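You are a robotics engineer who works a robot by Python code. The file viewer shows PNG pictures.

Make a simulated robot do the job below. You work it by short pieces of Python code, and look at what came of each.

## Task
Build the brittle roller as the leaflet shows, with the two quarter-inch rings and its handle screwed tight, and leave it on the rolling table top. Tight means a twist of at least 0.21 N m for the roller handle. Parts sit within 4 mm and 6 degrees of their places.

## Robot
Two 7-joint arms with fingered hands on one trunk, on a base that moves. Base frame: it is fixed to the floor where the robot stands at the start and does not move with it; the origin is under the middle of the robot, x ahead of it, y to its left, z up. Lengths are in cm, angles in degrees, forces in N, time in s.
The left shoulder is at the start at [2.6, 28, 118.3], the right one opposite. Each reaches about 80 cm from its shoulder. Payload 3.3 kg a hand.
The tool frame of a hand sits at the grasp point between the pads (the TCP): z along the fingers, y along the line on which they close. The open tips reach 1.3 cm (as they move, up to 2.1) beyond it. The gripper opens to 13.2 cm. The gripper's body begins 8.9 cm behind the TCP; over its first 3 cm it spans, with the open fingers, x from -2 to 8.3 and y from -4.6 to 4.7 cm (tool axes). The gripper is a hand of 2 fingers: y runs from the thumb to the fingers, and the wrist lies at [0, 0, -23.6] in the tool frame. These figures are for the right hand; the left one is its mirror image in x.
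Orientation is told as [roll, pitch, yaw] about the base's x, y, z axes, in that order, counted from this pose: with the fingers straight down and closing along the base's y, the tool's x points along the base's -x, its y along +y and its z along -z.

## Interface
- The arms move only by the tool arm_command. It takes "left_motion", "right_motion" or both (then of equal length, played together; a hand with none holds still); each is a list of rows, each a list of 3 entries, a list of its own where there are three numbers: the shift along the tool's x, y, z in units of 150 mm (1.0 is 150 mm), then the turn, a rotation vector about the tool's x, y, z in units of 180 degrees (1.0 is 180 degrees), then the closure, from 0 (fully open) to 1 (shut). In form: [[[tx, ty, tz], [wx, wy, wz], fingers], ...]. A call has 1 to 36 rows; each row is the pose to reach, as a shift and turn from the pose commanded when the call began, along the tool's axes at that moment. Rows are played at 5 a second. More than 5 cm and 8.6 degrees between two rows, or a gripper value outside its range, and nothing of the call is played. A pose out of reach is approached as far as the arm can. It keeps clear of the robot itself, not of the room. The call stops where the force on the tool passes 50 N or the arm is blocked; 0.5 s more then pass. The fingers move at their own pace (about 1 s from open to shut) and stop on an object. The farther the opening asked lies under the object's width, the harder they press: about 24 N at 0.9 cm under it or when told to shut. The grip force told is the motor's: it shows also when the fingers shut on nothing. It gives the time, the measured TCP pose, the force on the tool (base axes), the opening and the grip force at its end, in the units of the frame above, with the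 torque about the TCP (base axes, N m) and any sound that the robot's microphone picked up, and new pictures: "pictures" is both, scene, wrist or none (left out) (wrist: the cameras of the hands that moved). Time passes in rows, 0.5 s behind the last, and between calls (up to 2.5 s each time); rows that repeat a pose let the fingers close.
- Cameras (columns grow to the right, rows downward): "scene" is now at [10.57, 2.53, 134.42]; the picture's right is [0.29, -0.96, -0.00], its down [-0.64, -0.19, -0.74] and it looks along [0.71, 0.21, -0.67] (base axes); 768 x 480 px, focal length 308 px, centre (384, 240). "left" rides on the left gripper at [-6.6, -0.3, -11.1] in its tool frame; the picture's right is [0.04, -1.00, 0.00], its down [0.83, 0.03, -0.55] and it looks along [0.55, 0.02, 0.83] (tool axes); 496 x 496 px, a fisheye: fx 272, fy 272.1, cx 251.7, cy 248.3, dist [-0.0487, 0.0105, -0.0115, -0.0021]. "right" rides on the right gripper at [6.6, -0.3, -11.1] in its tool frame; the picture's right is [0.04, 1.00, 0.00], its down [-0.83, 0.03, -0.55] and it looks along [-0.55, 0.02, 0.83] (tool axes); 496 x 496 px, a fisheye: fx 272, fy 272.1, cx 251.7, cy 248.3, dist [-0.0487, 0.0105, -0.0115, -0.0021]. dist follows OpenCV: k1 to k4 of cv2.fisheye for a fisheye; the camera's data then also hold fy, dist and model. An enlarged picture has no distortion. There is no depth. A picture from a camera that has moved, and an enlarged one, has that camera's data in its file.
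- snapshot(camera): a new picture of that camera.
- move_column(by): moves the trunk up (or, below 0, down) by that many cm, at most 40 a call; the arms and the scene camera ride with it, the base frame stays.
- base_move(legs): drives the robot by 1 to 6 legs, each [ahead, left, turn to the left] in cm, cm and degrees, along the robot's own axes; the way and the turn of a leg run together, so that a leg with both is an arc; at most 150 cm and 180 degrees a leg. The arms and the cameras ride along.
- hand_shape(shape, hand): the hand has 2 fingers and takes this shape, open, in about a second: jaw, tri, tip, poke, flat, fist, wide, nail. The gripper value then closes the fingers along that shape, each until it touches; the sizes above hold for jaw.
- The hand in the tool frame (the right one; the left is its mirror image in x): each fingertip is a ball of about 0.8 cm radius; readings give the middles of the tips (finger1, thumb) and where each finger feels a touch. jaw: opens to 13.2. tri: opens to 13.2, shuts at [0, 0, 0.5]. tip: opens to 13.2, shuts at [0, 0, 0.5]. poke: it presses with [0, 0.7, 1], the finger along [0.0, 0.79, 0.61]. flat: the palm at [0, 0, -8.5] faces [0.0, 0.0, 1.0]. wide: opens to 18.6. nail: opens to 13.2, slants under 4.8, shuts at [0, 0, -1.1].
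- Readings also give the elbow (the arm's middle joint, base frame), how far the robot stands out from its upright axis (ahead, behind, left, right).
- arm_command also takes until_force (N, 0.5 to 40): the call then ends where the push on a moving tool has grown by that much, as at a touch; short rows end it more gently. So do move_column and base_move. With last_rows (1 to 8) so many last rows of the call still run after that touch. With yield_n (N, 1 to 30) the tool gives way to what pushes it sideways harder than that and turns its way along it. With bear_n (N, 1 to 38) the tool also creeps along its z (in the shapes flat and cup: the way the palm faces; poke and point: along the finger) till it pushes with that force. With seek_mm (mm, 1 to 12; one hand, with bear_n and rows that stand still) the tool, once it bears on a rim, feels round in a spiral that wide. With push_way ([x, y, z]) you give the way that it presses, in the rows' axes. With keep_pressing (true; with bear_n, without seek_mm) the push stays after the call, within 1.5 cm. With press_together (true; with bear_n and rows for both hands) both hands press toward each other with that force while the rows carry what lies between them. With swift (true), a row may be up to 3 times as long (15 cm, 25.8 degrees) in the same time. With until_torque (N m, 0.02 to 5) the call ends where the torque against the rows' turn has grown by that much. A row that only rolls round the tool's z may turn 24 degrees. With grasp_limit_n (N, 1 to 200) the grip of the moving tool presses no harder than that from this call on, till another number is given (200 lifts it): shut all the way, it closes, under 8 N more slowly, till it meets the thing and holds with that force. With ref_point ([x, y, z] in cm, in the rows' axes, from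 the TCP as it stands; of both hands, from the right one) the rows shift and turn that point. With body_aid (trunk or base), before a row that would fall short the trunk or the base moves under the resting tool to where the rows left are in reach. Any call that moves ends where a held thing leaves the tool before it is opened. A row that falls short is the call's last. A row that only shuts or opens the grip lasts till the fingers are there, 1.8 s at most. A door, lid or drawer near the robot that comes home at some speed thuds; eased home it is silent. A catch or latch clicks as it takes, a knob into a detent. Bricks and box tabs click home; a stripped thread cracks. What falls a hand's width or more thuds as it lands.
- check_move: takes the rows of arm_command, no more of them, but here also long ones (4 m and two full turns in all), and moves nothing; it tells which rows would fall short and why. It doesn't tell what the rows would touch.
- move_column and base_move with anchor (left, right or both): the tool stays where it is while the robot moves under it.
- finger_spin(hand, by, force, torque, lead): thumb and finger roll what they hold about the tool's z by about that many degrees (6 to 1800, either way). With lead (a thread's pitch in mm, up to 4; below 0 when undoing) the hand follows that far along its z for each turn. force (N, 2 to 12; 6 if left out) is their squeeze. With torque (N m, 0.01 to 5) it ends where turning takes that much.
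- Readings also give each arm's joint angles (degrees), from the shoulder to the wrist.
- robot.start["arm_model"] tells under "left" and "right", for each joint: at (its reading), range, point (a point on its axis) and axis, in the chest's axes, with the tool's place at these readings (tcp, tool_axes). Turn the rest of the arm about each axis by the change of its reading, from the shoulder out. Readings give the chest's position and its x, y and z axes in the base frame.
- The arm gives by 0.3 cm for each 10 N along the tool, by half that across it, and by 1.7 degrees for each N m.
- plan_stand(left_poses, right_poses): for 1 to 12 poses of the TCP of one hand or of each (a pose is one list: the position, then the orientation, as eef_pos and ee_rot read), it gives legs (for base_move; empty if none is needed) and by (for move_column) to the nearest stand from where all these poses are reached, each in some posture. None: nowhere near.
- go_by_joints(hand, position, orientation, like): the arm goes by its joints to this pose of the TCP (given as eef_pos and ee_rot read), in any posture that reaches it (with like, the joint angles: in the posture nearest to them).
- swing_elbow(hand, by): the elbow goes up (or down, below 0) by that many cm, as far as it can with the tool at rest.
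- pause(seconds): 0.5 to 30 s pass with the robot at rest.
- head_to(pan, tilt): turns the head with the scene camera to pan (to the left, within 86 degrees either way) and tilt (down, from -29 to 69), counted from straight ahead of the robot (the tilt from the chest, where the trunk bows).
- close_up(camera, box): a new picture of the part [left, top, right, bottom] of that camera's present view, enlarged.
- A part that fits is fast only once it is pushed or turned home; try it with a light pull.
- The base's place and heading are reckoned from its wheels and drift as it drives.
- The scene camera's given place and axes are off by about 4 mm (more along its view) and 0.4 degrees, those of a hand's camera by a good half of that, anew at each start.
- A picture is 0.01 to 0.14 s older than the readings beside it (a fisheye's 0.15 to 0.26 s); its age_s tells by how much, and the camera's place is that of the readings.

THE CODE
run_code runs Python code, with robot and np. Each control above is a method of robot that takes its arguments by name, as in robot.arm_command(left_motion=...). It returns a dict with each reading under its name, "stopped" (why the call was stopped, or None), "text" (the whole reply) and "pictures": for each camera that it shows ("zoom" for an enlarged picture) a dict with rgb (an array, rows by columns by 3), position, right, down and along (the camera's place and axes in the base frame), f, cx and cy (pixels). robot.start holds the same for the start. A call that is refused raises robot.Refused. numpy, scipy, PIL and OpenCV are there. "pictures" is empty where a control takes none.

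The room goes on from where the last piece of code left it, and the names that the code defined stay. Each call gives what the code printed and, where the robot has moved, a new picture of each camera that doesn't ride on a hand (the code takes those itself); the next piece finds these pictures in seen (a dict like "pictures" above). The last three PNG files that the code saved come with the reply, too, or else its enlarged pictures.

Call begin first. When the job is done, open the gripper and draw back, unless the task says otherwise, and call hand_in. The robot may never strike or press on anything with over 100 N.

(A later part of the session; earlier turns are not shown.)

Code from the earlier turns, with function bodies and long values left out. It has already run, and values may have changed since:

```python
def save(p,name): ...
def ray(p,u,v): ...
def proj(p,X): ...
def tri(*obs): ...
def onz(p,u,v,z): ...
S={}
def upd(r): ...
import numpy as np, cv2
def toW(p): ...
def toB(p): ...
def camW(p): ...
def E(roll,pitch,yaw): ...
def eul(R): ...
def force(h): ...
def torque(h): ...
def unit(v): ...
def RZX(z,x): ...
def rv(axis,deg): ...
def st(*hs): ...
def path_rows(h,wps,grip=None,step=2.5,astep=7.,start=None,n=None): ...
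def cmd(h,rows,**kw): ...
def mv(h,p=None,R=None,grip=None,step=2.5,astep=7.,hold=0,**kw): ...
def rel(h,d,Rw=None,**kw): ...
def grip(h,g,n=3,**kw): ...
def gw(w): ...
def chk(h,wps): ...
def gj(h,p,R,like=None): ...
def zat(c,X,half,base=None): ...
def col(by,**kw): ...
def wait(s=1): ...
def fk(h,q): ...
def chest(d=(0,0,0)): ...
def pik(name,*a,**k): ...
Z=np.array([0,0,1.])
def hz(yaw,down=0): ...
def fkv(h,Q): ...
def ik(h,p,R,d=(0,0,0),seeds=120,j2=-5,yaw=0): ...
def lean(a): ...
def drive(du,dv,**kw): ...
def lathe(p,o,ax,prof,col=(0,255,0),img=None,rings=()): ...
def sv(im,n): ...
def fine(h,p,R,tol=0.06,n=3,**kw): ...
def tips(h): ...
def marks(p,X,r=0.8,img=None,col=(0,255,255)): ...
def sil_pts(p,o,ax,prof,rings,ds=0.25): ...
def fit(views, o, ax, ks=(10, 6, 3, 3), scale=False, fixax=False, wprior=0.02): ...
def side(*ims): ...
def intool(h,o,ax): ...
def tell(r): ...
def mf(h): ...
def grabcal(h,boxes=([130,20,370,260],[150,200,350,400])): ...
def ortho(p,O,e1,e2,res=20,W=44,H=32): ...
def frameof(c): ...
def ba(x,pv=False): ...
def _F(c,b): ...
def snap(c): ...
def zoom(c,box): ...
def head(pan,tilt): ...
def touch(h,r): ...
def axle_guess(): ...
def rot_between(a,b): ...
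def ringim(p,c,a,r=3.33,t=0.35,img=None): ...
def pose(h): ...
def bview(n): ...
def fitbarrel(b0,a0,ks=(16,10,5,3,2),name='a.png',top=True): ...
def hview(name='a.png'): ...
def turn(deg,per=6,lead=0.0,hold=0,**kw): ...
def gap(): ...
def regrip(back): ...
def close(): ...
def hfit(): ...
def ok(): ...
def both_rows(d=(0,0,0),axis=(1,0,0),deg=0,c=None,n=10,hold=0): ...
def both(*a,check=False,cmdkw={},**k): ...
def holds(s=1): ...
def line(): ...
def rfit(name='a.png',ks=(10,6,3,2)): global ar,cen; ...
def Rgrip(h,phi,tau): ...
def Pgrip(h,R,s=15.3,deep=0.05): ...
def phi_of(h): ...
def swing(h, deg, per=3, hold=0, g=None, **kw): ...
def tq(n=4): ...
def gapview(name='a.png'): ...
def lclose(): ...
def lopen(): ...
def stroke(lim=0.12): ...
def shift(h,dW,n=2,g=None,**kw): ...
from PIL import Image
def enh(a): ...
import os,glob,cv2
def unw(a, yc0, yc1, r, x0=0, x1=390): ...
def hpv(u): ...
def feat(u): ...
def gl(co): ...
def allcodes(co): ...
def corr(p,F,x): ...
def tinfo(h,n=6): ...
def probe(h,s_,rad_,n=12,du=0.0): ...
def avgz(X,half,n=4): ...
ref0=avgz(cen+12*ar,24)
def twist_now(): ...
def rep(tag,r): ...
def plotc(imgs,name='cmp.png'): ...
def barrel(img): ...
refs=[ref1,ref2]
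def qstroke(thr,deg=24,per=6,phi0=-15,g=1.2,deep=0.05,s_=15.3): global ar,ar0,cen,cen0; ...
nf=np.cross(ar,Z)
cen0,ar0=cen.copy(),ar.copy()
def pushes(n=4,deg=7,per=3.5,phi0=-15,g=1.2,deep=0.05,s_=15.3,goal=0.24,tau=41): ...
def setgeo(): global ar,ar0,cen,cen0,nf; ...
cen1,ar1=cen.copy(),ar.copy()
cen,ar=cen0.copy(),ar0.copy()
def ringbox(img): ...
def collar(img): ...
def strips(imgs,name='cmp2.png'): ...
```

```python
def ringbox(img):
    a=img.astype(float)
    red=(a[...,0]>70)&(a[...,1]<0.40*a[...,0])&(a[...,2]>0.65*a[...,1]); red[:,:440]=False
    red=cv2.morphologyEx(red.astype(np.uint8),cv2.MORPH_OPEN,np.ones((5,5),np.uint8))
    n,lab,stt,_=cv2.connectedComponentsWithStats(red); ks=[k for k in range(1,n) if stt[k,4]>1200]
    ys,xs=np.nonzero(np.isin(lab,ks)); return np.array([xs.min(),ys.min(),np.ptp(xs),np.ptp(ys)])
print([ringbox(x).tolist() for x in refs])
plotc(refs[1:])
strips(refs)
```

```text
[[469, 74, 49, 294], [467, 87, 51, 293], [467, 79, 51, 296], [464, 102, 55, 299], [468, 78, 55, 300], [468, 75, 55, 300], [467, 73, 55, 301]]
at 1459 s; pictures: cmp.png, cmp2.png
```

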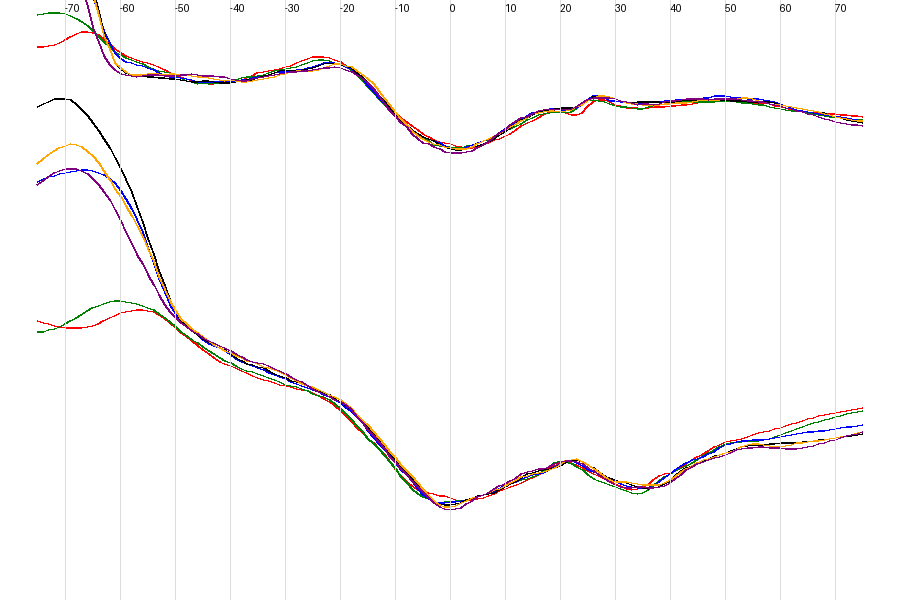

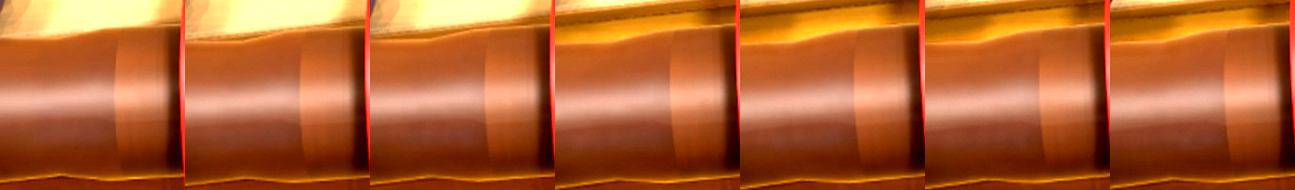

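```python
cen=(cen+cen1)/2; ar=ar+ar1; setgeo()
s=qstroke(0.27,deg=32,per=8,deep=0.0,g=0.0)
rfit(); cen1,ar1=cen.copy(),ar.copy(); cen,ar=cen0.copy(),ar0.copy()
plotc(refs[-3:])
```

```text
closed None w 2.3 gf 0.0 None [[0.05, 2.74, 0.59], [0.05, -1.77, 0.68]] FL [2.96 0.77 0.  ] FR [-0.13  0.93 -0.6 ] [-0.005, 0.027]
 wait None w 2.09 gf 0.0 None [[0.0, 3.36, 0.51], [-0.03, -1.17, 0.75]] FL [1.63 1.47 0.1 ] FR [ 1.48 -0.11 -0.7 ] [-0.01, -0.016]
 wait None w 2.26 gf 0.0 None [[0.02, 3.51, 0.61], [-0.09, -1.12, 0.65]] FL [1.84 0.94 0.7 ] FR [1.88 0.05 0.  ] [-0.053, -0.012]
 wait None w 2.18 gf 23.0 None [[-0.06, 3.39, 0.56], [-0.09, -1.12, 0.65]] FL [ 2.72 -0.76  0.9 ] FR [1.25 0.11 0.4 ] [-0.046, -0.044]
STOPPED: stopped in row 3 (left hand): the torque grew by the amount asked; the commanded pose is now the measured one
twist to -7.1 stopped in row 3 (left hand): the torque grew by the amount asked; the commanded pose is now the measured one w 2.47 gf 23.8 None [[-0.02, 3.49, 0.52], [0.01, -0.88, 0.61]] FL [-0.68  0.19  1.7 ] FR [-1.33  0.7   0.2 ] [0.027, -0.005]
 +0.5s None w 2.47 gf 24.1 None [[-0.02, 3.49, 0.52], [0.0, -0.86, 0.46]] FL [0.65 0.48 4.2 ] FR [-1.    2.19 -0.1 ] [0.083, 0.02]
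fit o [ 45.97 -22.75  91.21] ax [-0.107, 0.9943, -0.0026] scale 1.000 med res 0.22
left s 15.17 tips from axis [0.75 0.08 0.31] in tool [ 0.32 -0.65 -0.38]
right s -14.65 tips from axis [-0.03 -0.   -0.08] in tool [0.   0.03 0.08]
at 1468 s; pictures: scene, a.png, cmp.png
```

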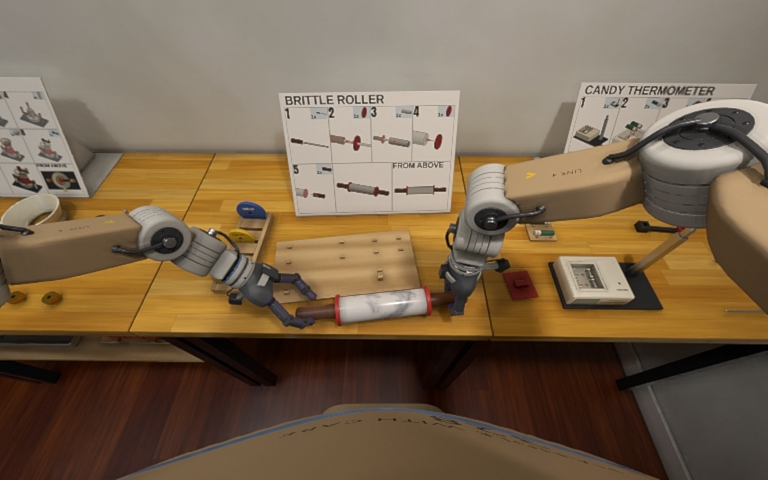

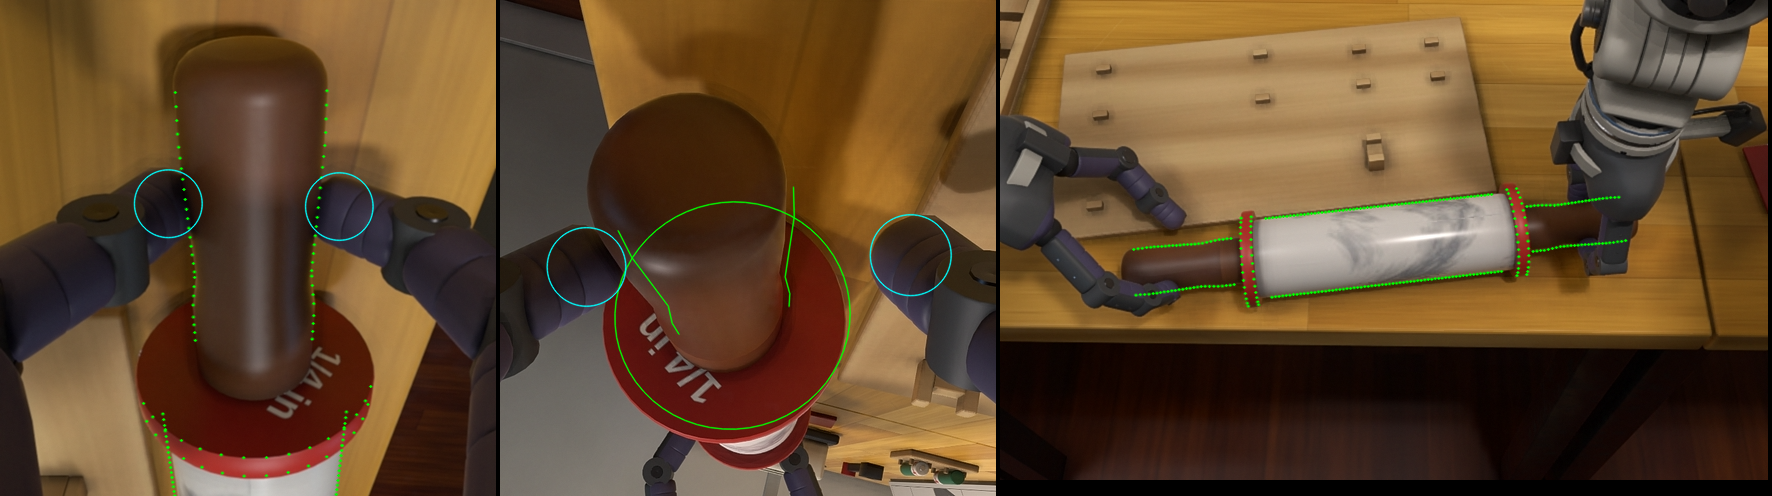

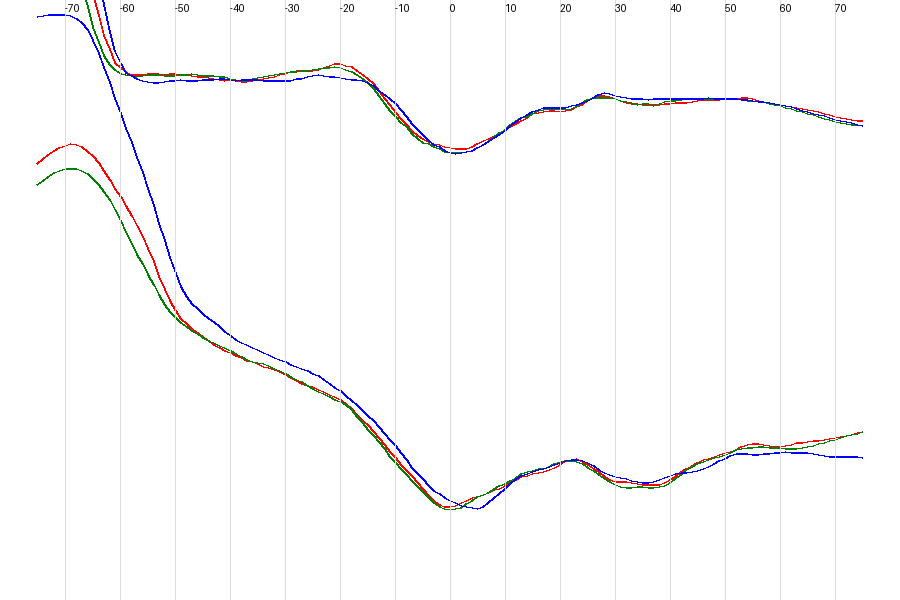

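```python
cen,ar=cen1.copy(),ar1.copy(); setgeo()
RL_=Rgrip('left',-5,41); mv('left',Pgrip('left',RL_,15.3,0.0),RL_); ok()
cmd('left',[[[0,0,0],[0,0,0],gw(w)] for w in (4.2,3.7,3.3)])
r=shift('left',1.5*nf,n=10,until_force=12); rep('nudged',r)
r=cmd('left',[[[0,0,0],[0,0,0],gw(4.8)]]*2)
cen=cen+0.7*nf; ar=unit(ar+0.045*nf)
rfit(); setgeo(); print(cen,ar)
RL_=Rgrip('left',-5,41); mv('left',Pgrip('left',RL_,14.6,0.0),RL_); ok()
r=cmd('left',[[[0,0,0],[0,0,0],gw(w)] for w in (3.6,3.0,2.2,0.9,0.9,0.9)]); rep('closed',r)
for i in range(3):
    r=wait(0.5); rep(' wait',r)
    if S['left_grasp_force']>20: break
for i in range(3):
    r=shift('left',0.5*ar,n=2); rep('pull',r)
    if abs(force('left')@ar)>20 or S['stopped']: break
r=wait(0.5); rep(' wait',r)
r=cmd('left',[[[0,0,0],[0,0,0],gw(w)] for w in (2.4,2.9,3.4,4.0,4.8)])
rfit(); cen1,ar1=cen.copy(),ar.copy(); cen,ar=cen0.copy(),ar0.copy()
```

```text
nudged None w 3.47 gf 0.1 None [[-0.01, 2.86, 0.56], [0.0, -2.45, 0.47]] FL [-0.97 -1.21 -0.7 ] FR [-1.19 -0.46  0.5 ] [0.004, 0.054]
fit o [ 46.54 -22.67  91.16] ax [-0.0719, 0.9974, -0.0051] scale 1.000 med res 0.26
left s 15.08 tips from axis [0.43 0.03 0.08] in tool [ 0.09 -0.42 -0.08]
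right s -14.91 tips from axis [-0.    0.    0.09] in tool [-0.    0.   -0.09]
[ 46.54 -22.67  91.2 ] [-0.07  1.    0.  ]
closed None w 1.91 gf 6.2 None [[-0.02, 2.48, 0.75], [-0.02, -2.11, 0.59]] FL [0.28 1.63 2.4 ] FR [-1.27 -0.64  1.1 ] [-0.04, 0.046]
 wait None w 1.91 gf 0.1 None [[-0.02, 2.48, 0.75], [-0.02, -2.11, 0.59]] FL [0.82 1.61 0.9 ] FR [-1.18 -0.68  0.7 ] [0.014, 0.007]
 wait None w 1.98 gf 23.4 None [[-0.02, 2.48, 0.75], [0.0, -1.96, 0.61]] FL [-0.27  0.12  0.4 ] FR [-1.51 -0.21  0.4 ] [0.005, 0.014]
pull None w 2.03 gf 23.6 None [[-0.02, 2.48, 0.75], [-0.02, -1.89, 0.63]] FL [ 0.33 -4.95 -0.2 ] FR [-0.61  3.33  0.5 ] [0.071, -0.006]
pull None w 2.0 gf 24.0 None [[-0.02, 2.48, 0.75], [-0.02, -1.89, 0.63]] FL [-0.14 -9.99 -0.5 ] FR [-1.    7.65 -0.4 ] [0.052, -0.051]
pull None w 1.98 gf 23.6 None [[-0.02, 2.48, 0.75], [-0.02, -1.89, 0.63]] FL [  1.66 -12.1    0.3 ] FR [-0.29 10.73  1.1 ] [0.05, -0.022]
 wait None w 1.98 gf 23.5 None [[-0.02, 2.48, 0.75], [-0.02, -1.89, 0.63]] FL [ 0.92 -9.81  0.6 ] FR [-0.44  9.16 -0.5 ] [0.037, 0.005]
fit o [ 46.49 -22.49  91.26] ax [-0.0733, 0.9973, 0.0014] scale 1.000 med res 0.22
left s 15.39 tips from axis [-0.    0.   -0.26] in tool [-0.17 -0.02  0.19]
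right s -14.78 tips from axis [-0.01 -0.    0.02] in tool [ 0.    0.01 -0.02]
at 1484 s; pictures: scene, a.png
```

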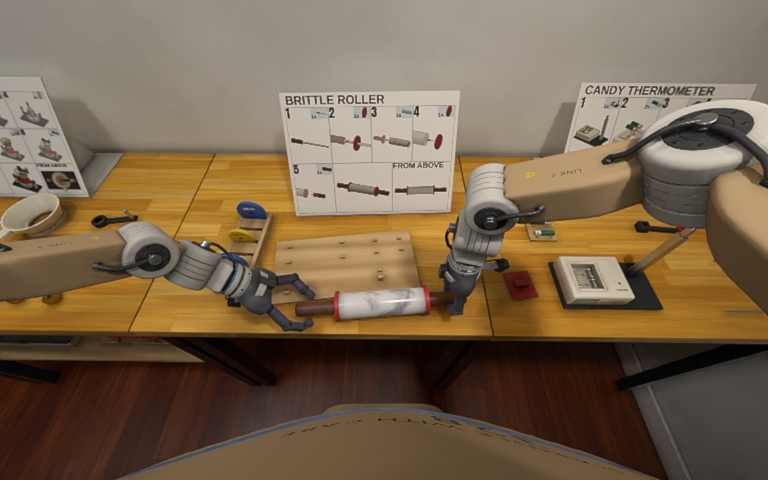

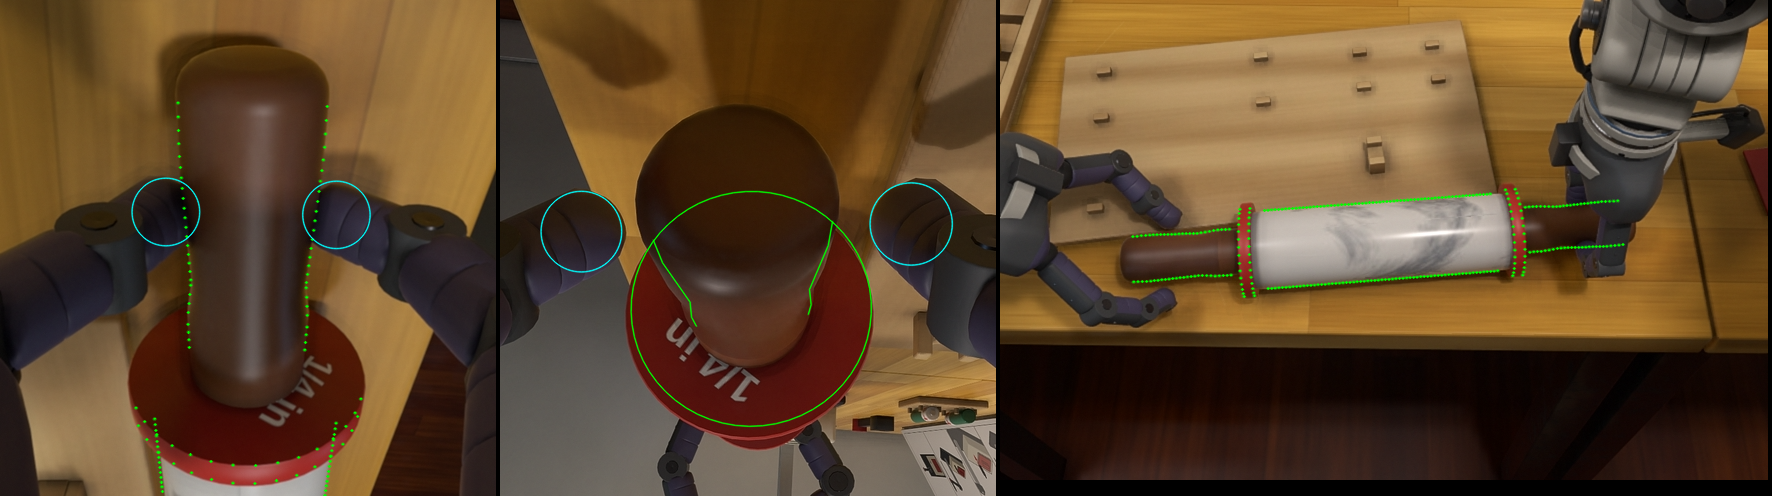

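```python
cen,ar=cen1.copy(),ar1.copy(); setgeo()
swing('left',-20-phi_of('left'))
RL_=Rgrip('left',-20,41); mv('left',Pgrip('left',RL_,15.3,0.0),RL_); ok()
refs.append(avgz(cen+12*ar,24,3))
s=qstroke(0.33,deg=40,per=8,deep=0.0,g=1.0,phi0=-20)
rfit(); cen1,ar1=cen.copy(),ar.copy(); cen,ar=cen0.copy(),ar0.copy()
def strips(imgs,name='cmp2.png'):
    o=[]
    for im in imgs:
        x0,y0,w_,h_=ringbox(im); yc=int(y0+h_/2)+8; im=np.pad(im,((60,60),(0,0),(0,0)),mode='edge'); yc+=60
        A=np.clip((im[yc-160:yc+160,x0-250:x0+20]-25)*3.0,0,255); B=np.clip((im[yc-160:yc+160,x0+170:x0+290]-110)*2.5,0,255)
        o.append(np.hstack([A,B]).astype(np.uint8))
    Image.fromarray(np.hstack(o)).save(name)
strips(refs[-4:])
```

```text
closed None w 1.76 gf 0.1 None [[0.02, 2.46, 0.8], [-0.05, -2.05, 0.71]] FL [1.41 1.46 1.4 ] FR [ 0.36  2.79 -0.1 ] [0.028, 0.06]
 wait None w 1.65 gf 6.0 None [[0.02, 2.46, 0.8], [-0.05, -2.05, 0.71]] FL [1.45 0.56 1.  ] FR [0.24 2.52 0.7 ] [-0.059, -0.003]
 wait None w 1.83 gf 22.2 None [[-0.02, 2.42, 0.69], [-0.01, -2.08, 0.65]] FL [ 0.89 -0.72 -0.3 ] FR [1.05 3.36 0.8 ] [-0.029, 0.033]
twist to 19.8 None w 1.91 gf 23.9 None [[-0.03, 2.37, 0.63], [0.0, -2.07, 0.59]] FL [ 0.14  0.81 -1.1 ] FR [1.2  0.24 0.8 ] [0.102, -0.083]
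 +0.5s None w 1.91 gf 24.3 None [[-0.01, 2.36, 0.67], [0.01, -2.04, 0.64]] FL [ 0.37 -0.16 -0.2 ] FR [ 1.   -0.22  1.5 ] [0.035, -0.077]
fit o [ 46.59 -22.64  91.45] ax [-0.0769, 0.997, 0.0058] scale 1.000 med res 0.24
left s 15.46 tips from axis [ 0.3   0.02 -0.3 ] in tool [-0.12 -0.38  0.13]
right s -14.64 tips from axis [ 0.04  0.   -0.05] in tool [-0.   -0.04  0.05]
at 1500 s; pictures: scene, a.png, cmp2.png
```

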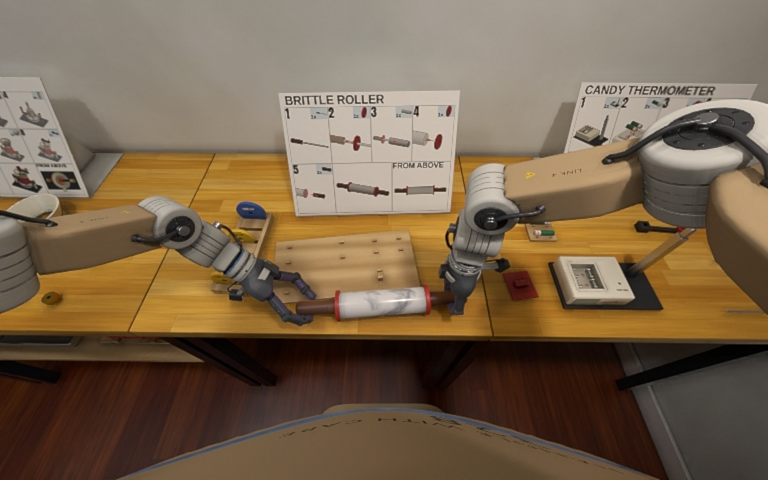

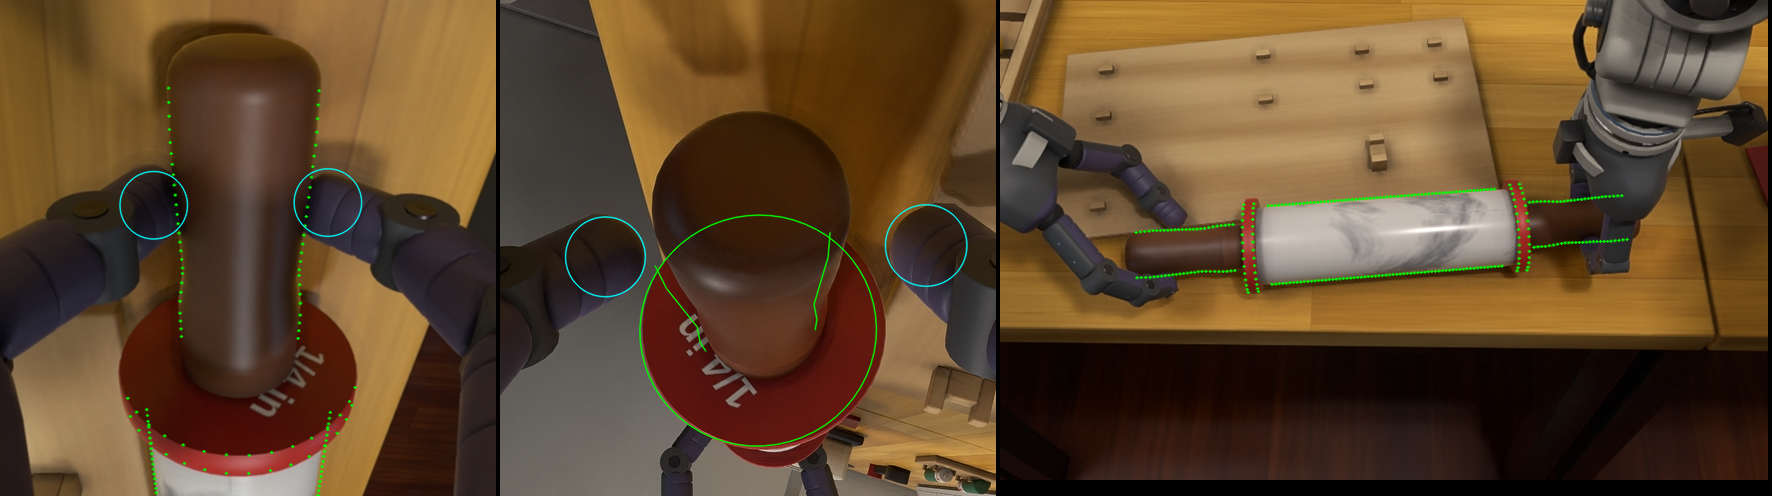

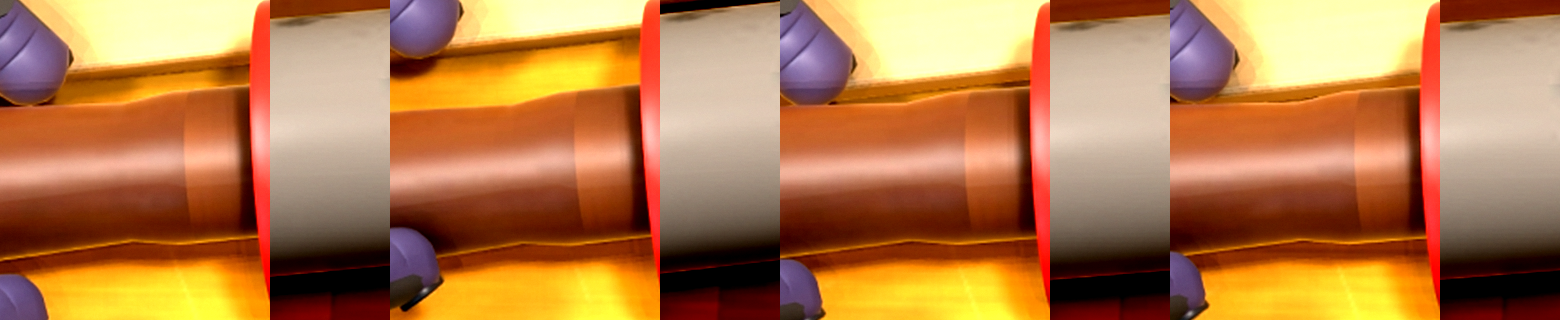

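```python
def prof(img):
    a=img.astype(np.float32); x0,y0,w_,h_=ringbox(img)
    # lower and upper silhouettes of the handle from the blue/red contrast
    out=[]
    for (xa,xb,rad) in((x0-52,x0-24,1.6),(x0-150,x0-90,1.48)):
        col=a[:,xa:xb].mean(1); gr=col[:,1]/col[:,0]; 
        yc=int(y0+h_/2+8+(x0-(xa+xb)/2)*0.07); rr=308/2*rad/3.3
        up=np.arange(int(yc-rr-18),int(yc-rr+18)); dn_=np.arange(int(yc+rr-18),int(yc+rr+18))
        Gc=col[:,1]; yt=up[np.argmin(np.gradient(Gc)[up])]
        bl=col[:,2]/col[:,0]; yb=dn_[np.argmin(np.gradient(bl)[dn_])]
        c=(yt+yb)/2; r_=(yb-yt)/2
        th=np.arange(-75,76,1.0); yy=c+r_*np.sin(np.radians(th))
        out.append(np.interp(yy,np.arange(len(col)),col[:,0]-col[:,2]))
    return th,out
def plotc(imgs,name='cmp.png'):
    from PIL import ImageDraw
    im=Image.new('RGB',(900,700),'white'); d=ImageDraw.Draw(im)
    for t in range(-70,71,10): d.line([(450+t*5.5,0),(450+t*5.5,700)],fill='#dddddd'); d.text((450+t*5.5,2),str(t),fill='black')
    for img,c in zip(imgs,('red','orange','green','blue','purple','black')):
        th,o=prof(img)
        for k in (0,1): d.line([(450+t*5.5,330+340*k-(v-(32,25)[k])*11) for t,v in zip(th,o[k])],fill=c,width=2)
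    im.save(name)
plotc([refs[0],refs[1],refs[-4],refs[-3],refs[-2],refs[-1]])
```

```text
at 1500 s; pictures: cmp.png
```

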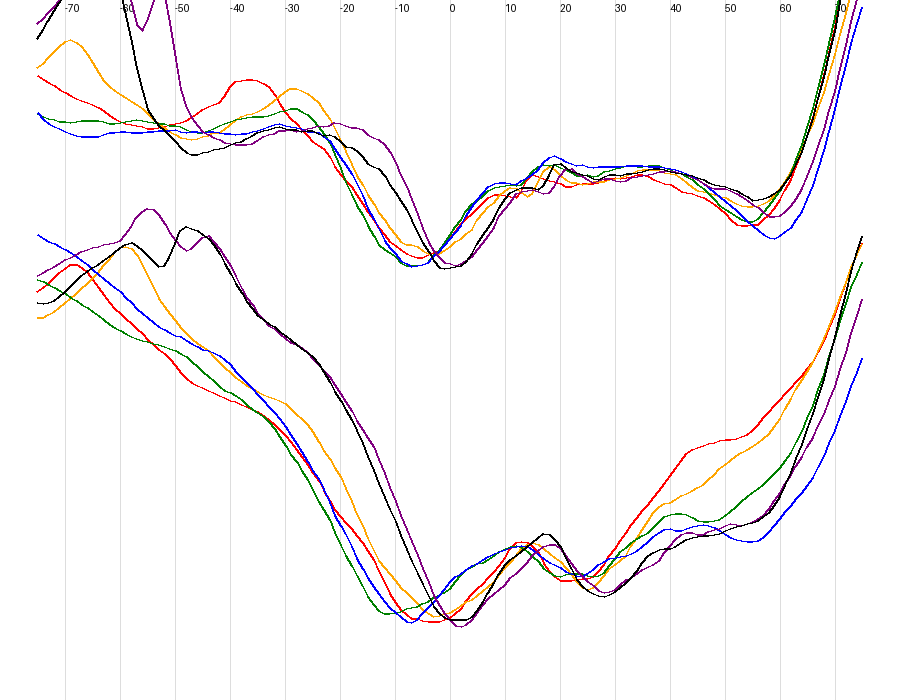

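```python
cen,ar=(cen+cen1)/2,ar+ar1; setgeo()
def pulltest(g,off=0.0,s_=14.4,n=4,phi=-5):
    RL_=Rgrip('left',phi,41); mv('left',Pgrip('left',RL_,s_,0.0)+off*nf,RL_,grip=gw(4.8+2*abs(off))); ok()
    r=cmd('left',[[[0,0,0],[0,0,0],gw(w)] for w in (4.4,3.6,3.0,2.2,g,g,g)]); rep('closed',r)
    for i in range(4):
        if S['left_grasp_force']>20: break
        r=wait(0.5); rep(' wait',r)
    for i in range(n):
        r=shift('left',0.6*ar,n=1); rep('pull',r)
        if abs(force('left')@ar)>20 or S['stopped']: break
    r=shift('left',-0.8*ar,n=2)
    r=cmd('left',[[[0,0,0],[0,0,0],gw(w)] for w in (1.5,2.4,2.9,3.4,4.0,4.8,5.6)])
pulltest(0.0,off=0.6)
rfit(); cen1,ar1=cen.copy(),ar.copy(); cen,ar=cen0.copy(),ar0.copy()
```

```text
closed None w 1.88 gf 0.1 None [[0.01, 2.61, 0.74], [-0.03, -2.03, 0.71]] FL [0.93 2.1  1.1 ] FR [ 0.08 -1.56  0.3 ] [0.009, -0.018]
 wait None w 1.8 gf 2.9 None [[-0.02, 3.08, 0.68], [-0.05, -1.6, 0.77]] FL [1.62 1.69 0.  ] FR [ 1.13 -1.15 -0.4 ] [-0.042, -0.021]
 wait None w 1.99 gf 0.2 None [[-0.11, 3.31, 0.66], [-0.01, -1.29, 0.69]] FL [1.97 0.99 0.  ] FR [ 2.07 -2.   -1.1 ] [0.007, 0.023]
 wait None w 2.17 gf 23.6 None [[0.02, 3.42, 0.63], [-0.03, -1.15, 0.58]] FL [-0.12 -1.26 -0.1 ] FR [1.34 0.06 1.1 ] [0.012, -0.023]
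pull None w 2.17 gf 24.2 None [[0.02, 3.42, 0.63], [-0.03, -1.15, 0.58]] FL [ 0.21 -6.21  0.3 ] FR [0.23 4.49 0.4 ] [-0.075, -0.025]
pull None w 2.16 gf 24.1 None [[0.02, 3.42, 0.63], [-0.03, -1.15, 0.58]] FL [  1.02 -10.83  -0.3 ] FR [-0.76 10.17  0.7 ] [-0.079, -0.018]
pull None w 2.14 gf 23.7 None [[-0.04, 3.21, 0.56], [-0.03, -1.15, 0.58]] FL [  1.75 -14.87  -0.2 ] FR [-1.97 13.87  0.8 ] [-0.039, 0.024]
pull None w 2.14 gf 24.3 None [[-0.04, 3.21, 0.56], [-0.03, -1.15, 0.58]] FL [  1.92 -18.44   0.3 ] FR [-1.11 15.57  0.2 ] [-0.089, -0.023]
fit o [ 46.55 -22.33  91.35] ax [-0.0708, 0.9975, 0.0089] scale 1.000 med res 0.23
left s 15.25 tips from axis [ 0.17  0.02 -0.64] in tool [-0.41 -0.23  0.46]
right s -14.78 tips from axis [-0.05 -0.   -0.06] in tool [0.   0.05 0.06]
at 1512 s; pictures: scene, a.png
```

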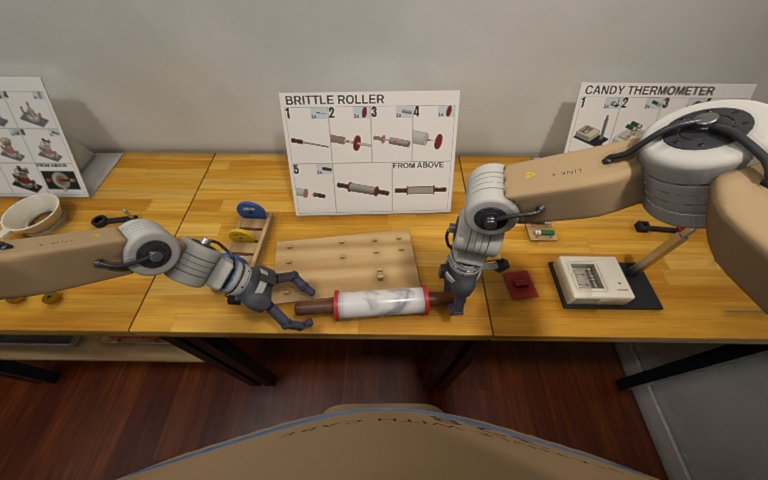

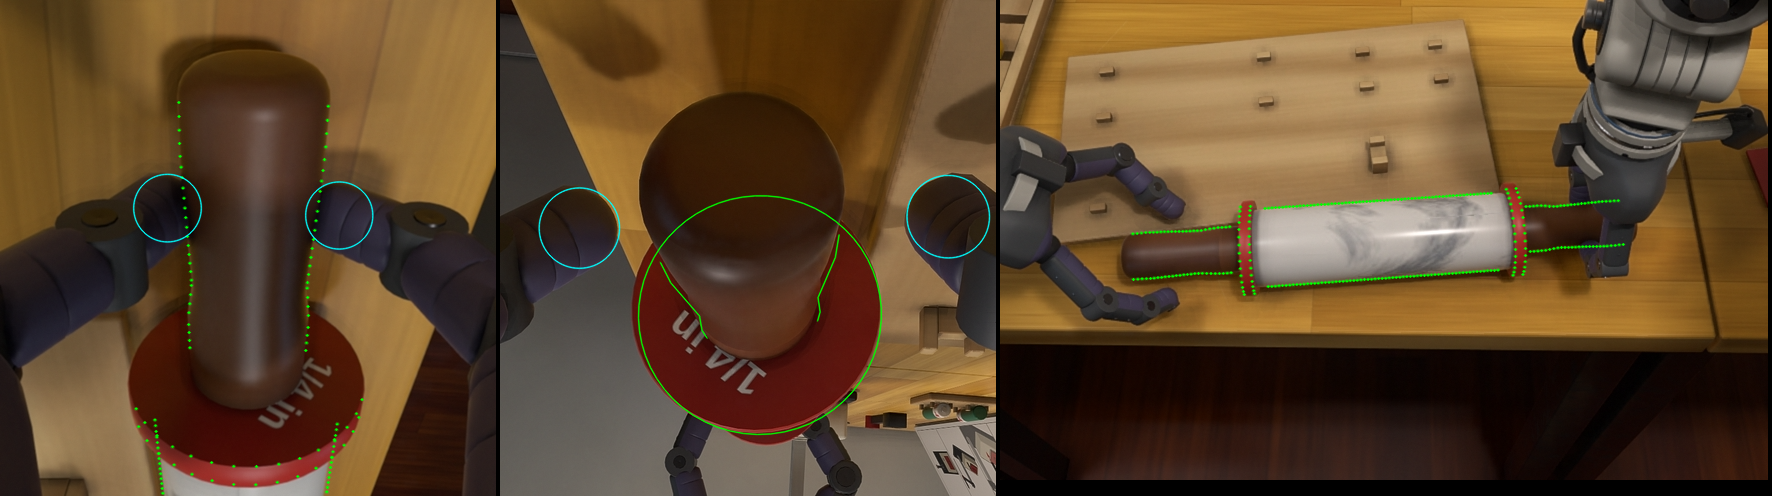

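```python
cen,ar=cen1.copy(),ar1.copy(); setgeo()
def pushes2(n=4,deg=6,per=3,phi0=-15,off=1.05,deep=-0.05,s_=15.6,goal=0.30,tau=41,lim=0.4):
    RL_=Rgrip('left',phi0,tau); mv('left',Pgrip('left',RL_,s_,deep)-off*RL_[:,1],RL_,grip=gw(6.4),step=0.6); ok()
    r=cmd('left',[[[0,0,0],[0,0,0],gw(w)] for w in (5.2,4.4,3.6,3.0,2.2,0,0,0)]); rep('closed',r); ok()
    for i in range(6):
        if S['left_grasp_force']>20: break
        r=wait(0.5); rep(' wait',r)
    for i in range(n):
        r=swing('left',deg,per=per,until_torque=lim); rep('to %.1f'%phi_of('left'),r)
        if S['stopped'] or twist_now()[0]>goal or r['left_fingertips'][0][1]-r['left_fingertips'][1][1]<4.1: break
    r=wait(0.5); rep(' +0.5s',r)
    r=wait(0.5); rep(' +1.0s',r)
    r=cmd('left',[[[0,0,0],[0,0,0],gw(w)] for w in (1.5,2.2,2.6,3.0,3.4,4.0,4.8,5.6,6.4)])
    swing('left',phi0-phi_of('left'))
    refs.append(avgz(cen+12*ar,24,3))
print(pose('left')[1][:,1])
pushes2()
rfit(); cen1,ar1=cen.copy(),ar.copy(); cen,ar=cen0.copy(),ar0.copy()
plotc([refs[0],refs[1],refs[-4],refs[-3],refs[-2],refs[-1]])
```

```text
[-0.99 -0.07  0.09]
closed None w 2.27 gf 7.4 None [[-0.03, 3.4, 0.65], [-0.01, -1.24, 0.64]] FL [1.22 1.54 0.  ] FR [1.19 1.22 0.8 ] [-0.031, -0.005]
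 wait None w 2.32 gf 6.6 None [[0.03, 3.68, 0.59], [0.01, -1.08, 0.63]] FL [1.51 1.19 0.2 ] FR [ 1.18 -0.3   0.8 ] [-0.051, -0.024]
 wait None w 2.49 gf 23.3 None [[0.03, 3.68, 0.59], [-0.02, -0.89, 0.63]] FL [ 0.99 -0.98  0.  ] FR [0.99 0.76 0.5 ] [-0.017, -0.028]
to -8.7 None w 2.51 gf 24.4 None [[-0.04, 3.58, 0.5], [-0.02, -0.89, 0.63]] FL [-1.07 -0.95 -0.5 ] FR [ 1.13 -0.17  1.3 ] [0.069, -0.039]
to -3.0 None w 2.5 gf 23.9 None [[-0.04, 3.58, 0.5], [-0.04, -0.79, 0.48]] FL [-0.65  0.51  2.8 ] FR [1.14 0.59 1.8 ] [0.069, 0.007]
to 2.8 None w 2.51 gf 24.3 None [[-0.04, 3.58, 0.5], [-0.04, -0.79, 0.48]] FL [-0.48 -2.08  4.2 ] FR [-0.45  0.96  0.8 ] [0.242, -0.086]
to 8.8 None w 2.51 gf 23.8 None [[-0.06, 3.56, 0.53], [-0.04, -0.79, 0.48]] FL [ 0.27 -1.87  3.2 ] FR [-0.01  0.22  2.5 ] [0.147, -0.05]
 +0.5s None w 2.54 gf 24.0 None [[-0.06, 3.56, 0.53], [-0.04, -0.79, 0.48]] FL [-0.37 -1.58  7.  ] FR [-0.44  1.72  0.7 ] [0.084, -0.024]
 +1.0s None w 2.55 gf 23.7 None [[-0.06, 3.56, 0.53], [-0.01, -0.73, 0.54]] FL [-0.05 -1.84  8.  ] FR [0.33 0.51 1.9 ] [0.096, 0.047]
STOPPED: stopped in row 2 (left hand): the held thing left the tool; the commanded pose is now the measured one
fit o [ 47.   -22.45  91.18] ax [-0.0402, 0.9992, -0.0031] scale 1.000 med res 0.24
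left s 16.27 tips from axis [0.61 0.03 0.6 ] in tool [ 0.5  -0.43 -0.55]
right s -14.92 tips from axis [0.02 0.   0.05] in tool [-0.   -0.02 -0.05]
at 1526 s; pictures: scene, a.png, cmp.png
```

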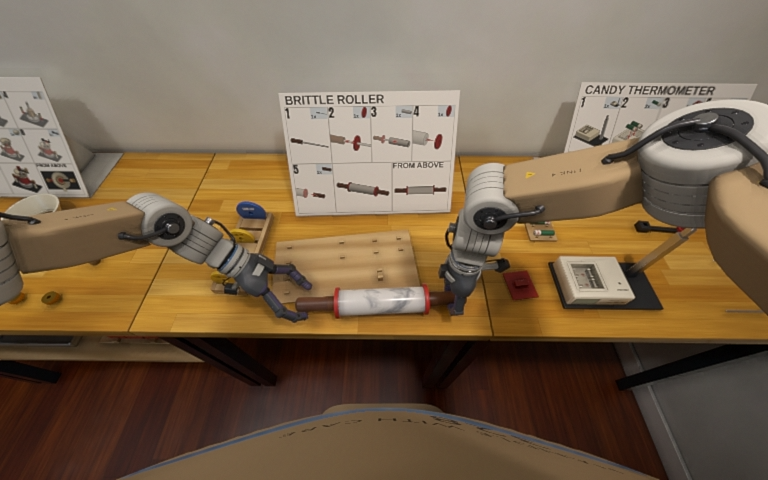

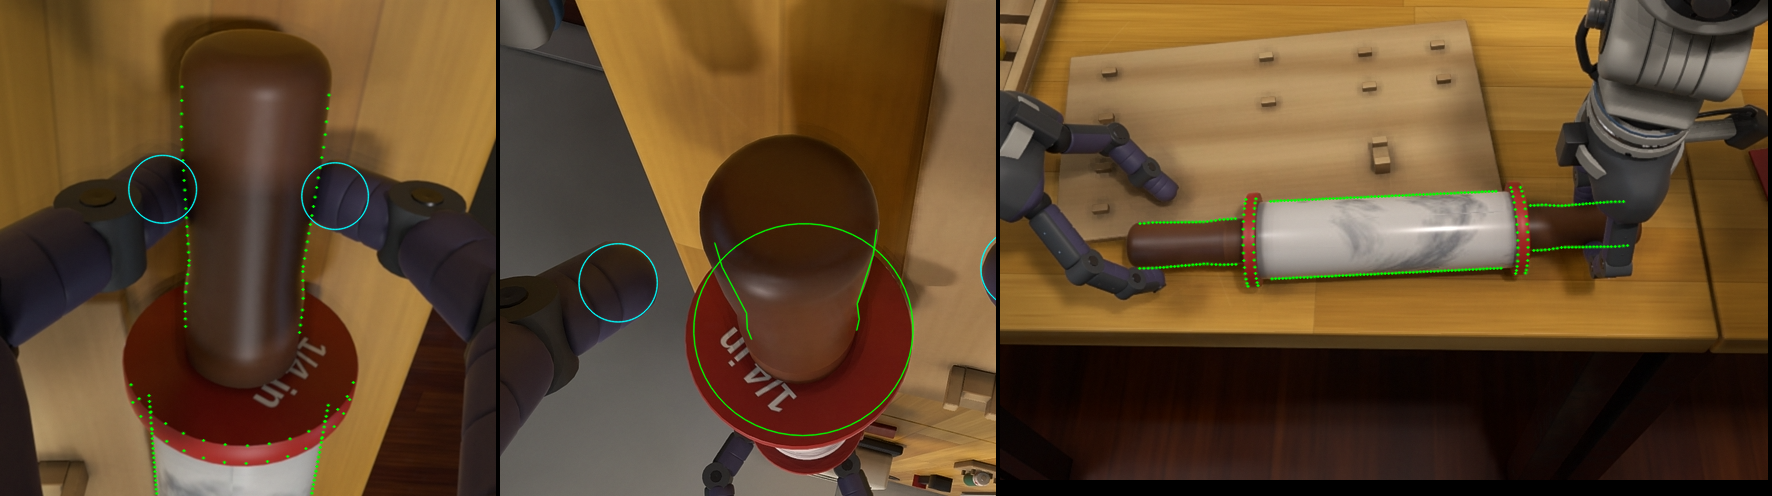

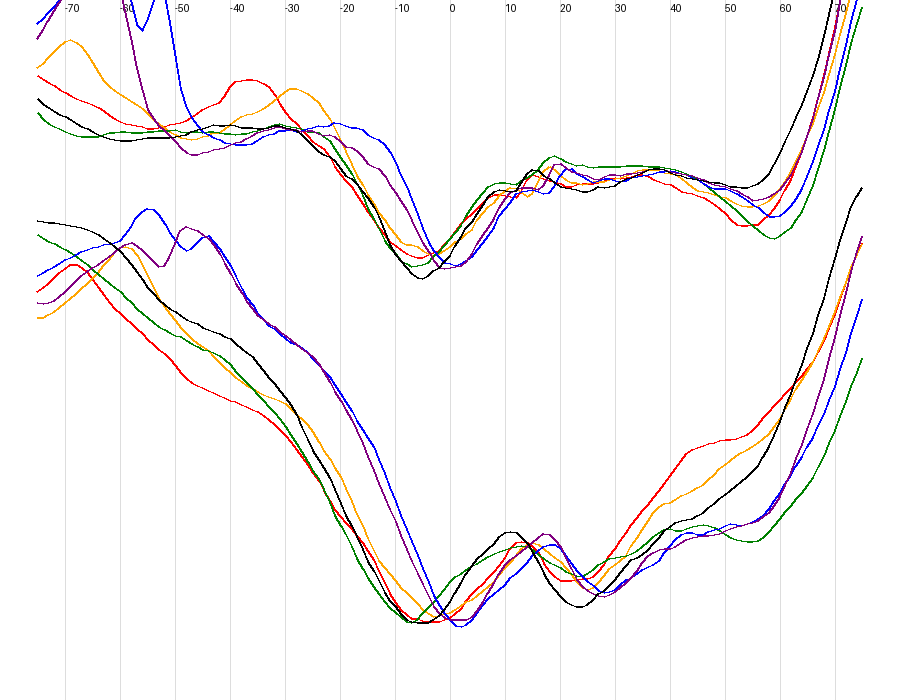

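```python
from scipy.ndimage import gaussian_filter1d as g1, median_filter
def unwrap(img):
    a=img.astype(np.float32); x0,y0,w_,h_=ringbox(img)
    xs=np.arange(x0-200,x0-14); bl=cv2.GaussianBlur(a[...,2]/(a[...,0]+5),(0,0),1.5); gy=np.gradient(bl,axis=0)
    yc0=int(y0+h_/2+8); yb=[]
    for x in xs:
        c=int(yc0+(x0-x)*0.07+72); seg=gy[c-20:c+20,x]; yb.append(c-20+np.argmin(seg))
    yb=np.array(yb,float); sx=(x0-xs)/46.7
    rad=np.interp(sx,[0,1.45,2.65,6.2],[1.6,1.6,1.47,1.6])*46.7
    m=sx<3.4; pf=np.polyfit(xs[m],(yb-rad)[m],1); res=np.abs(np.polyval(pf,xs)-(yb-rad)); m&=res<3; pf=np.polyfit(xs[m],(yb-rad)[m],1)
    th=np.radians(np.arange(-60,60.1,0.5)); Y=np.polyval(pf,xs)[None,:]+rad[None,:]*np.sin(th)[:,None]
    X=xs[None,:]+0.06*rad[None,:]*np.sin(th)[:,None]
    u=cv2.remap(a,X.astype(np.float32),Y.astype(np.float32),cv2.INTER_LINEAR)
    return cv2.GaussianBlur(u[...,0]-u[...,2]*0.85,(0,0),sigmaX=3,sigmaY=1.5)
allr=[ref0]+refs
UW=np.array([unwrap(x) for x in allr]); med=np.median(UW,0); print(UW.shape)
Image.fromarray(np.hstack([np.clip(128+(u-med-np.median(u-med))*22,0,255).astype(np.uint8)[:,60:] for u in UW])).resize((1600,480)).save('cmp.png')
Image.fromarray(np.hstack([np.clip((u-25)*6,0,255).astype(np.uint8)[:,60:] for u in UW])).resize((1600,480)).save('cmp2.png')
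```

```text
(12, 241, 186)
at 1526 s; pictures: cmp.png, cmp2.png
```

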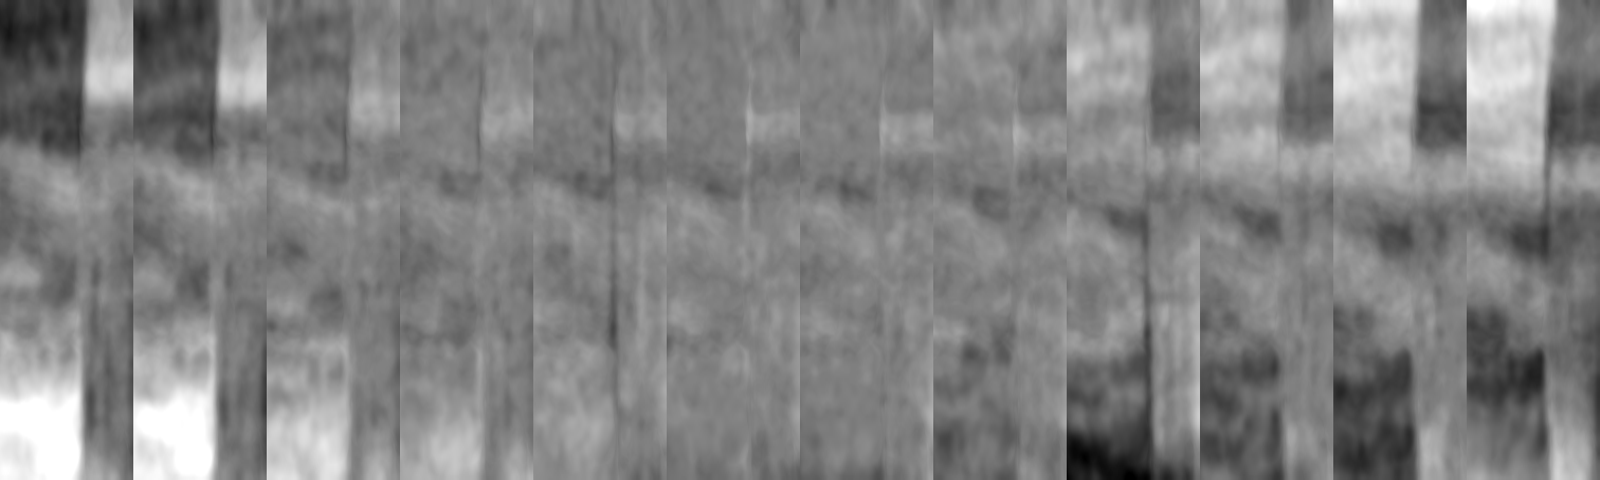

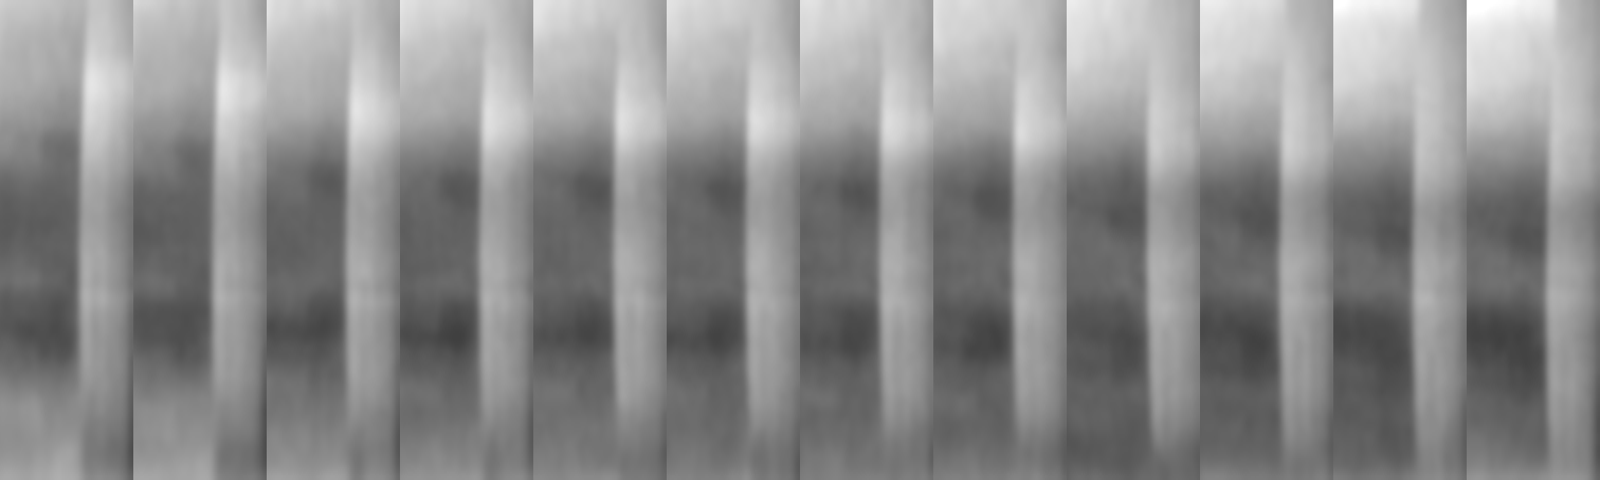

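```python
cen,ar=cen1.copy(),ar1.copy(); setgeo()
def rview():
    return zoom('right',[195,140,305,350])['rgb'].astype(float)
RV=[rview()]
def brisk(lim=0.33,deg=32,per=8,phi0=-15,off=1.15,deep=0.08,s_=15.6,tau=41):
    global cen,ar
    RL_=Rgrip('left',phi0,tau); mv('left',Pgrip('left',RL_,s_,deep)-off*RL_[:,1],RL_,grip=gw(6.4),step=0.6); ok()
    r=cmd('left',[[[0,0,0],[0,0,0],gw(w)] for w in (5.2,4.4,3.6,3.0,2.2,0,0,0)]); ok()
    for i in range(6):
        if S['left_grasp_force']>20: break
        r=wait(0.5)
    rep('closed',r)
    r=swing('left',deg,per=per,until_torque=lim); s=S['stopped']; rep('to %.1f'%phi_of('left'),r)
    r=cmd('left',[[[0,0,0],[0,0,0],gw(w)] for w in (1.5,2.2,2.6,3.0,3.4,4.0,4.8,5.6,6.4)])
    if S['stopped']: cmd('left',[[[0,0,0],[0,0,0],gw(w)] for w in (3.0,3.4,4.0,4.8,5.6,6.4)])
    swing('left',phi0-phi_of('left'))
    rfit(); setgeo()
    refs.append(avgz(cen+12*ar,24,2)); RV.append(rview())
    return s
def show(n=6):
    U_=[unwrap(x) for x in refs[-n:]]
    Image.fromarray(np.hstack([np.clip(128+(u-med-np.median(u-med))*18,0,255).astype(np.uint8)[:,60:] for u in U_])).resize((200*len(U_),480)).save('cmp.png')
    Image.fromarray(np.hstack([np.clip((x[:,:,0]-x[:,:,2]*0.85-10)*6,0,255).astype(np.uint8)[:,110:390] for x in RV[-4:]])).save('cmp2.png')
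brisk(); brisk(); show()
```

```text
closed None w 2.09 gf 24.4 None [[-0.05, 3.33, 0.59], [0.05, -0.97, 0.56]] FL [ 0.43 -0.52  0.2 ] FR [ 1.98 -0.22  0.1 ] [-0.003, -0.012]
to 17.1 None w 2.09 gf 23.7 None [[0.02, 2.96, 0.46], [0.06, -0.76, 0.66]] FL [-0.15 -2.56 -4.8 ] FR [ 0.7   1.33 -0.6 ] [0.141, -0.131]
fit o [ 47.03 -22.35  91.02] ax [-0.0489, 0.9988, -0.0069] scale 1.000 med res 0.23
left s 15.37 tips from axis [ 1.21  0.06 -0.12] in tool [ 0.12 -1.2  -0.15]
right s -14.99 tips from axis [ 0.04  0.   -0.  ] in tool [ 0.   -0.04  0.  ]
closed None w 2.0 gf 24.1 None [[0.0, 3.13, 0.57], [-0.02, -1.27, 0.63]] FL [-0.22 -1.    0.5 ] FR [ 0.78 -0.45  1.4 ] [-0.054, -0.026]
STOPPED: stopped in row 4 (left hand): the torque grew by the amount asked; the commanded pose is now the measured one
to 10.7 stopped in row 4 (left hand): the torque grew by the amount asked; the commanded pose is now the measured one w 2.08 gf 24.1 None [[-0.07, 3.2, 0.46], [-0.02, -1.1, 0.62]] FL [ 0.53  0.2  -5.4 ] FR [ 0.89  0.04 -0.7 ] [0.104, -0.108]
fit o [ 47.46 -22.41  91.18] ax [-0.0129, 0.9999, 0.0014] scale 1.000 med res 0.25
left s 15.55 tips from axis [ 0.07  0.   -0.35] in tool [-0.21 -0.16  0.24]
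right s -15.00 tips from axis [ 0.02  0.   -0.01] in tool [ 0.   -0.02  0.01]
at 1552 s; pictures: scene, a.png, cmp.png, cmp2.png
```

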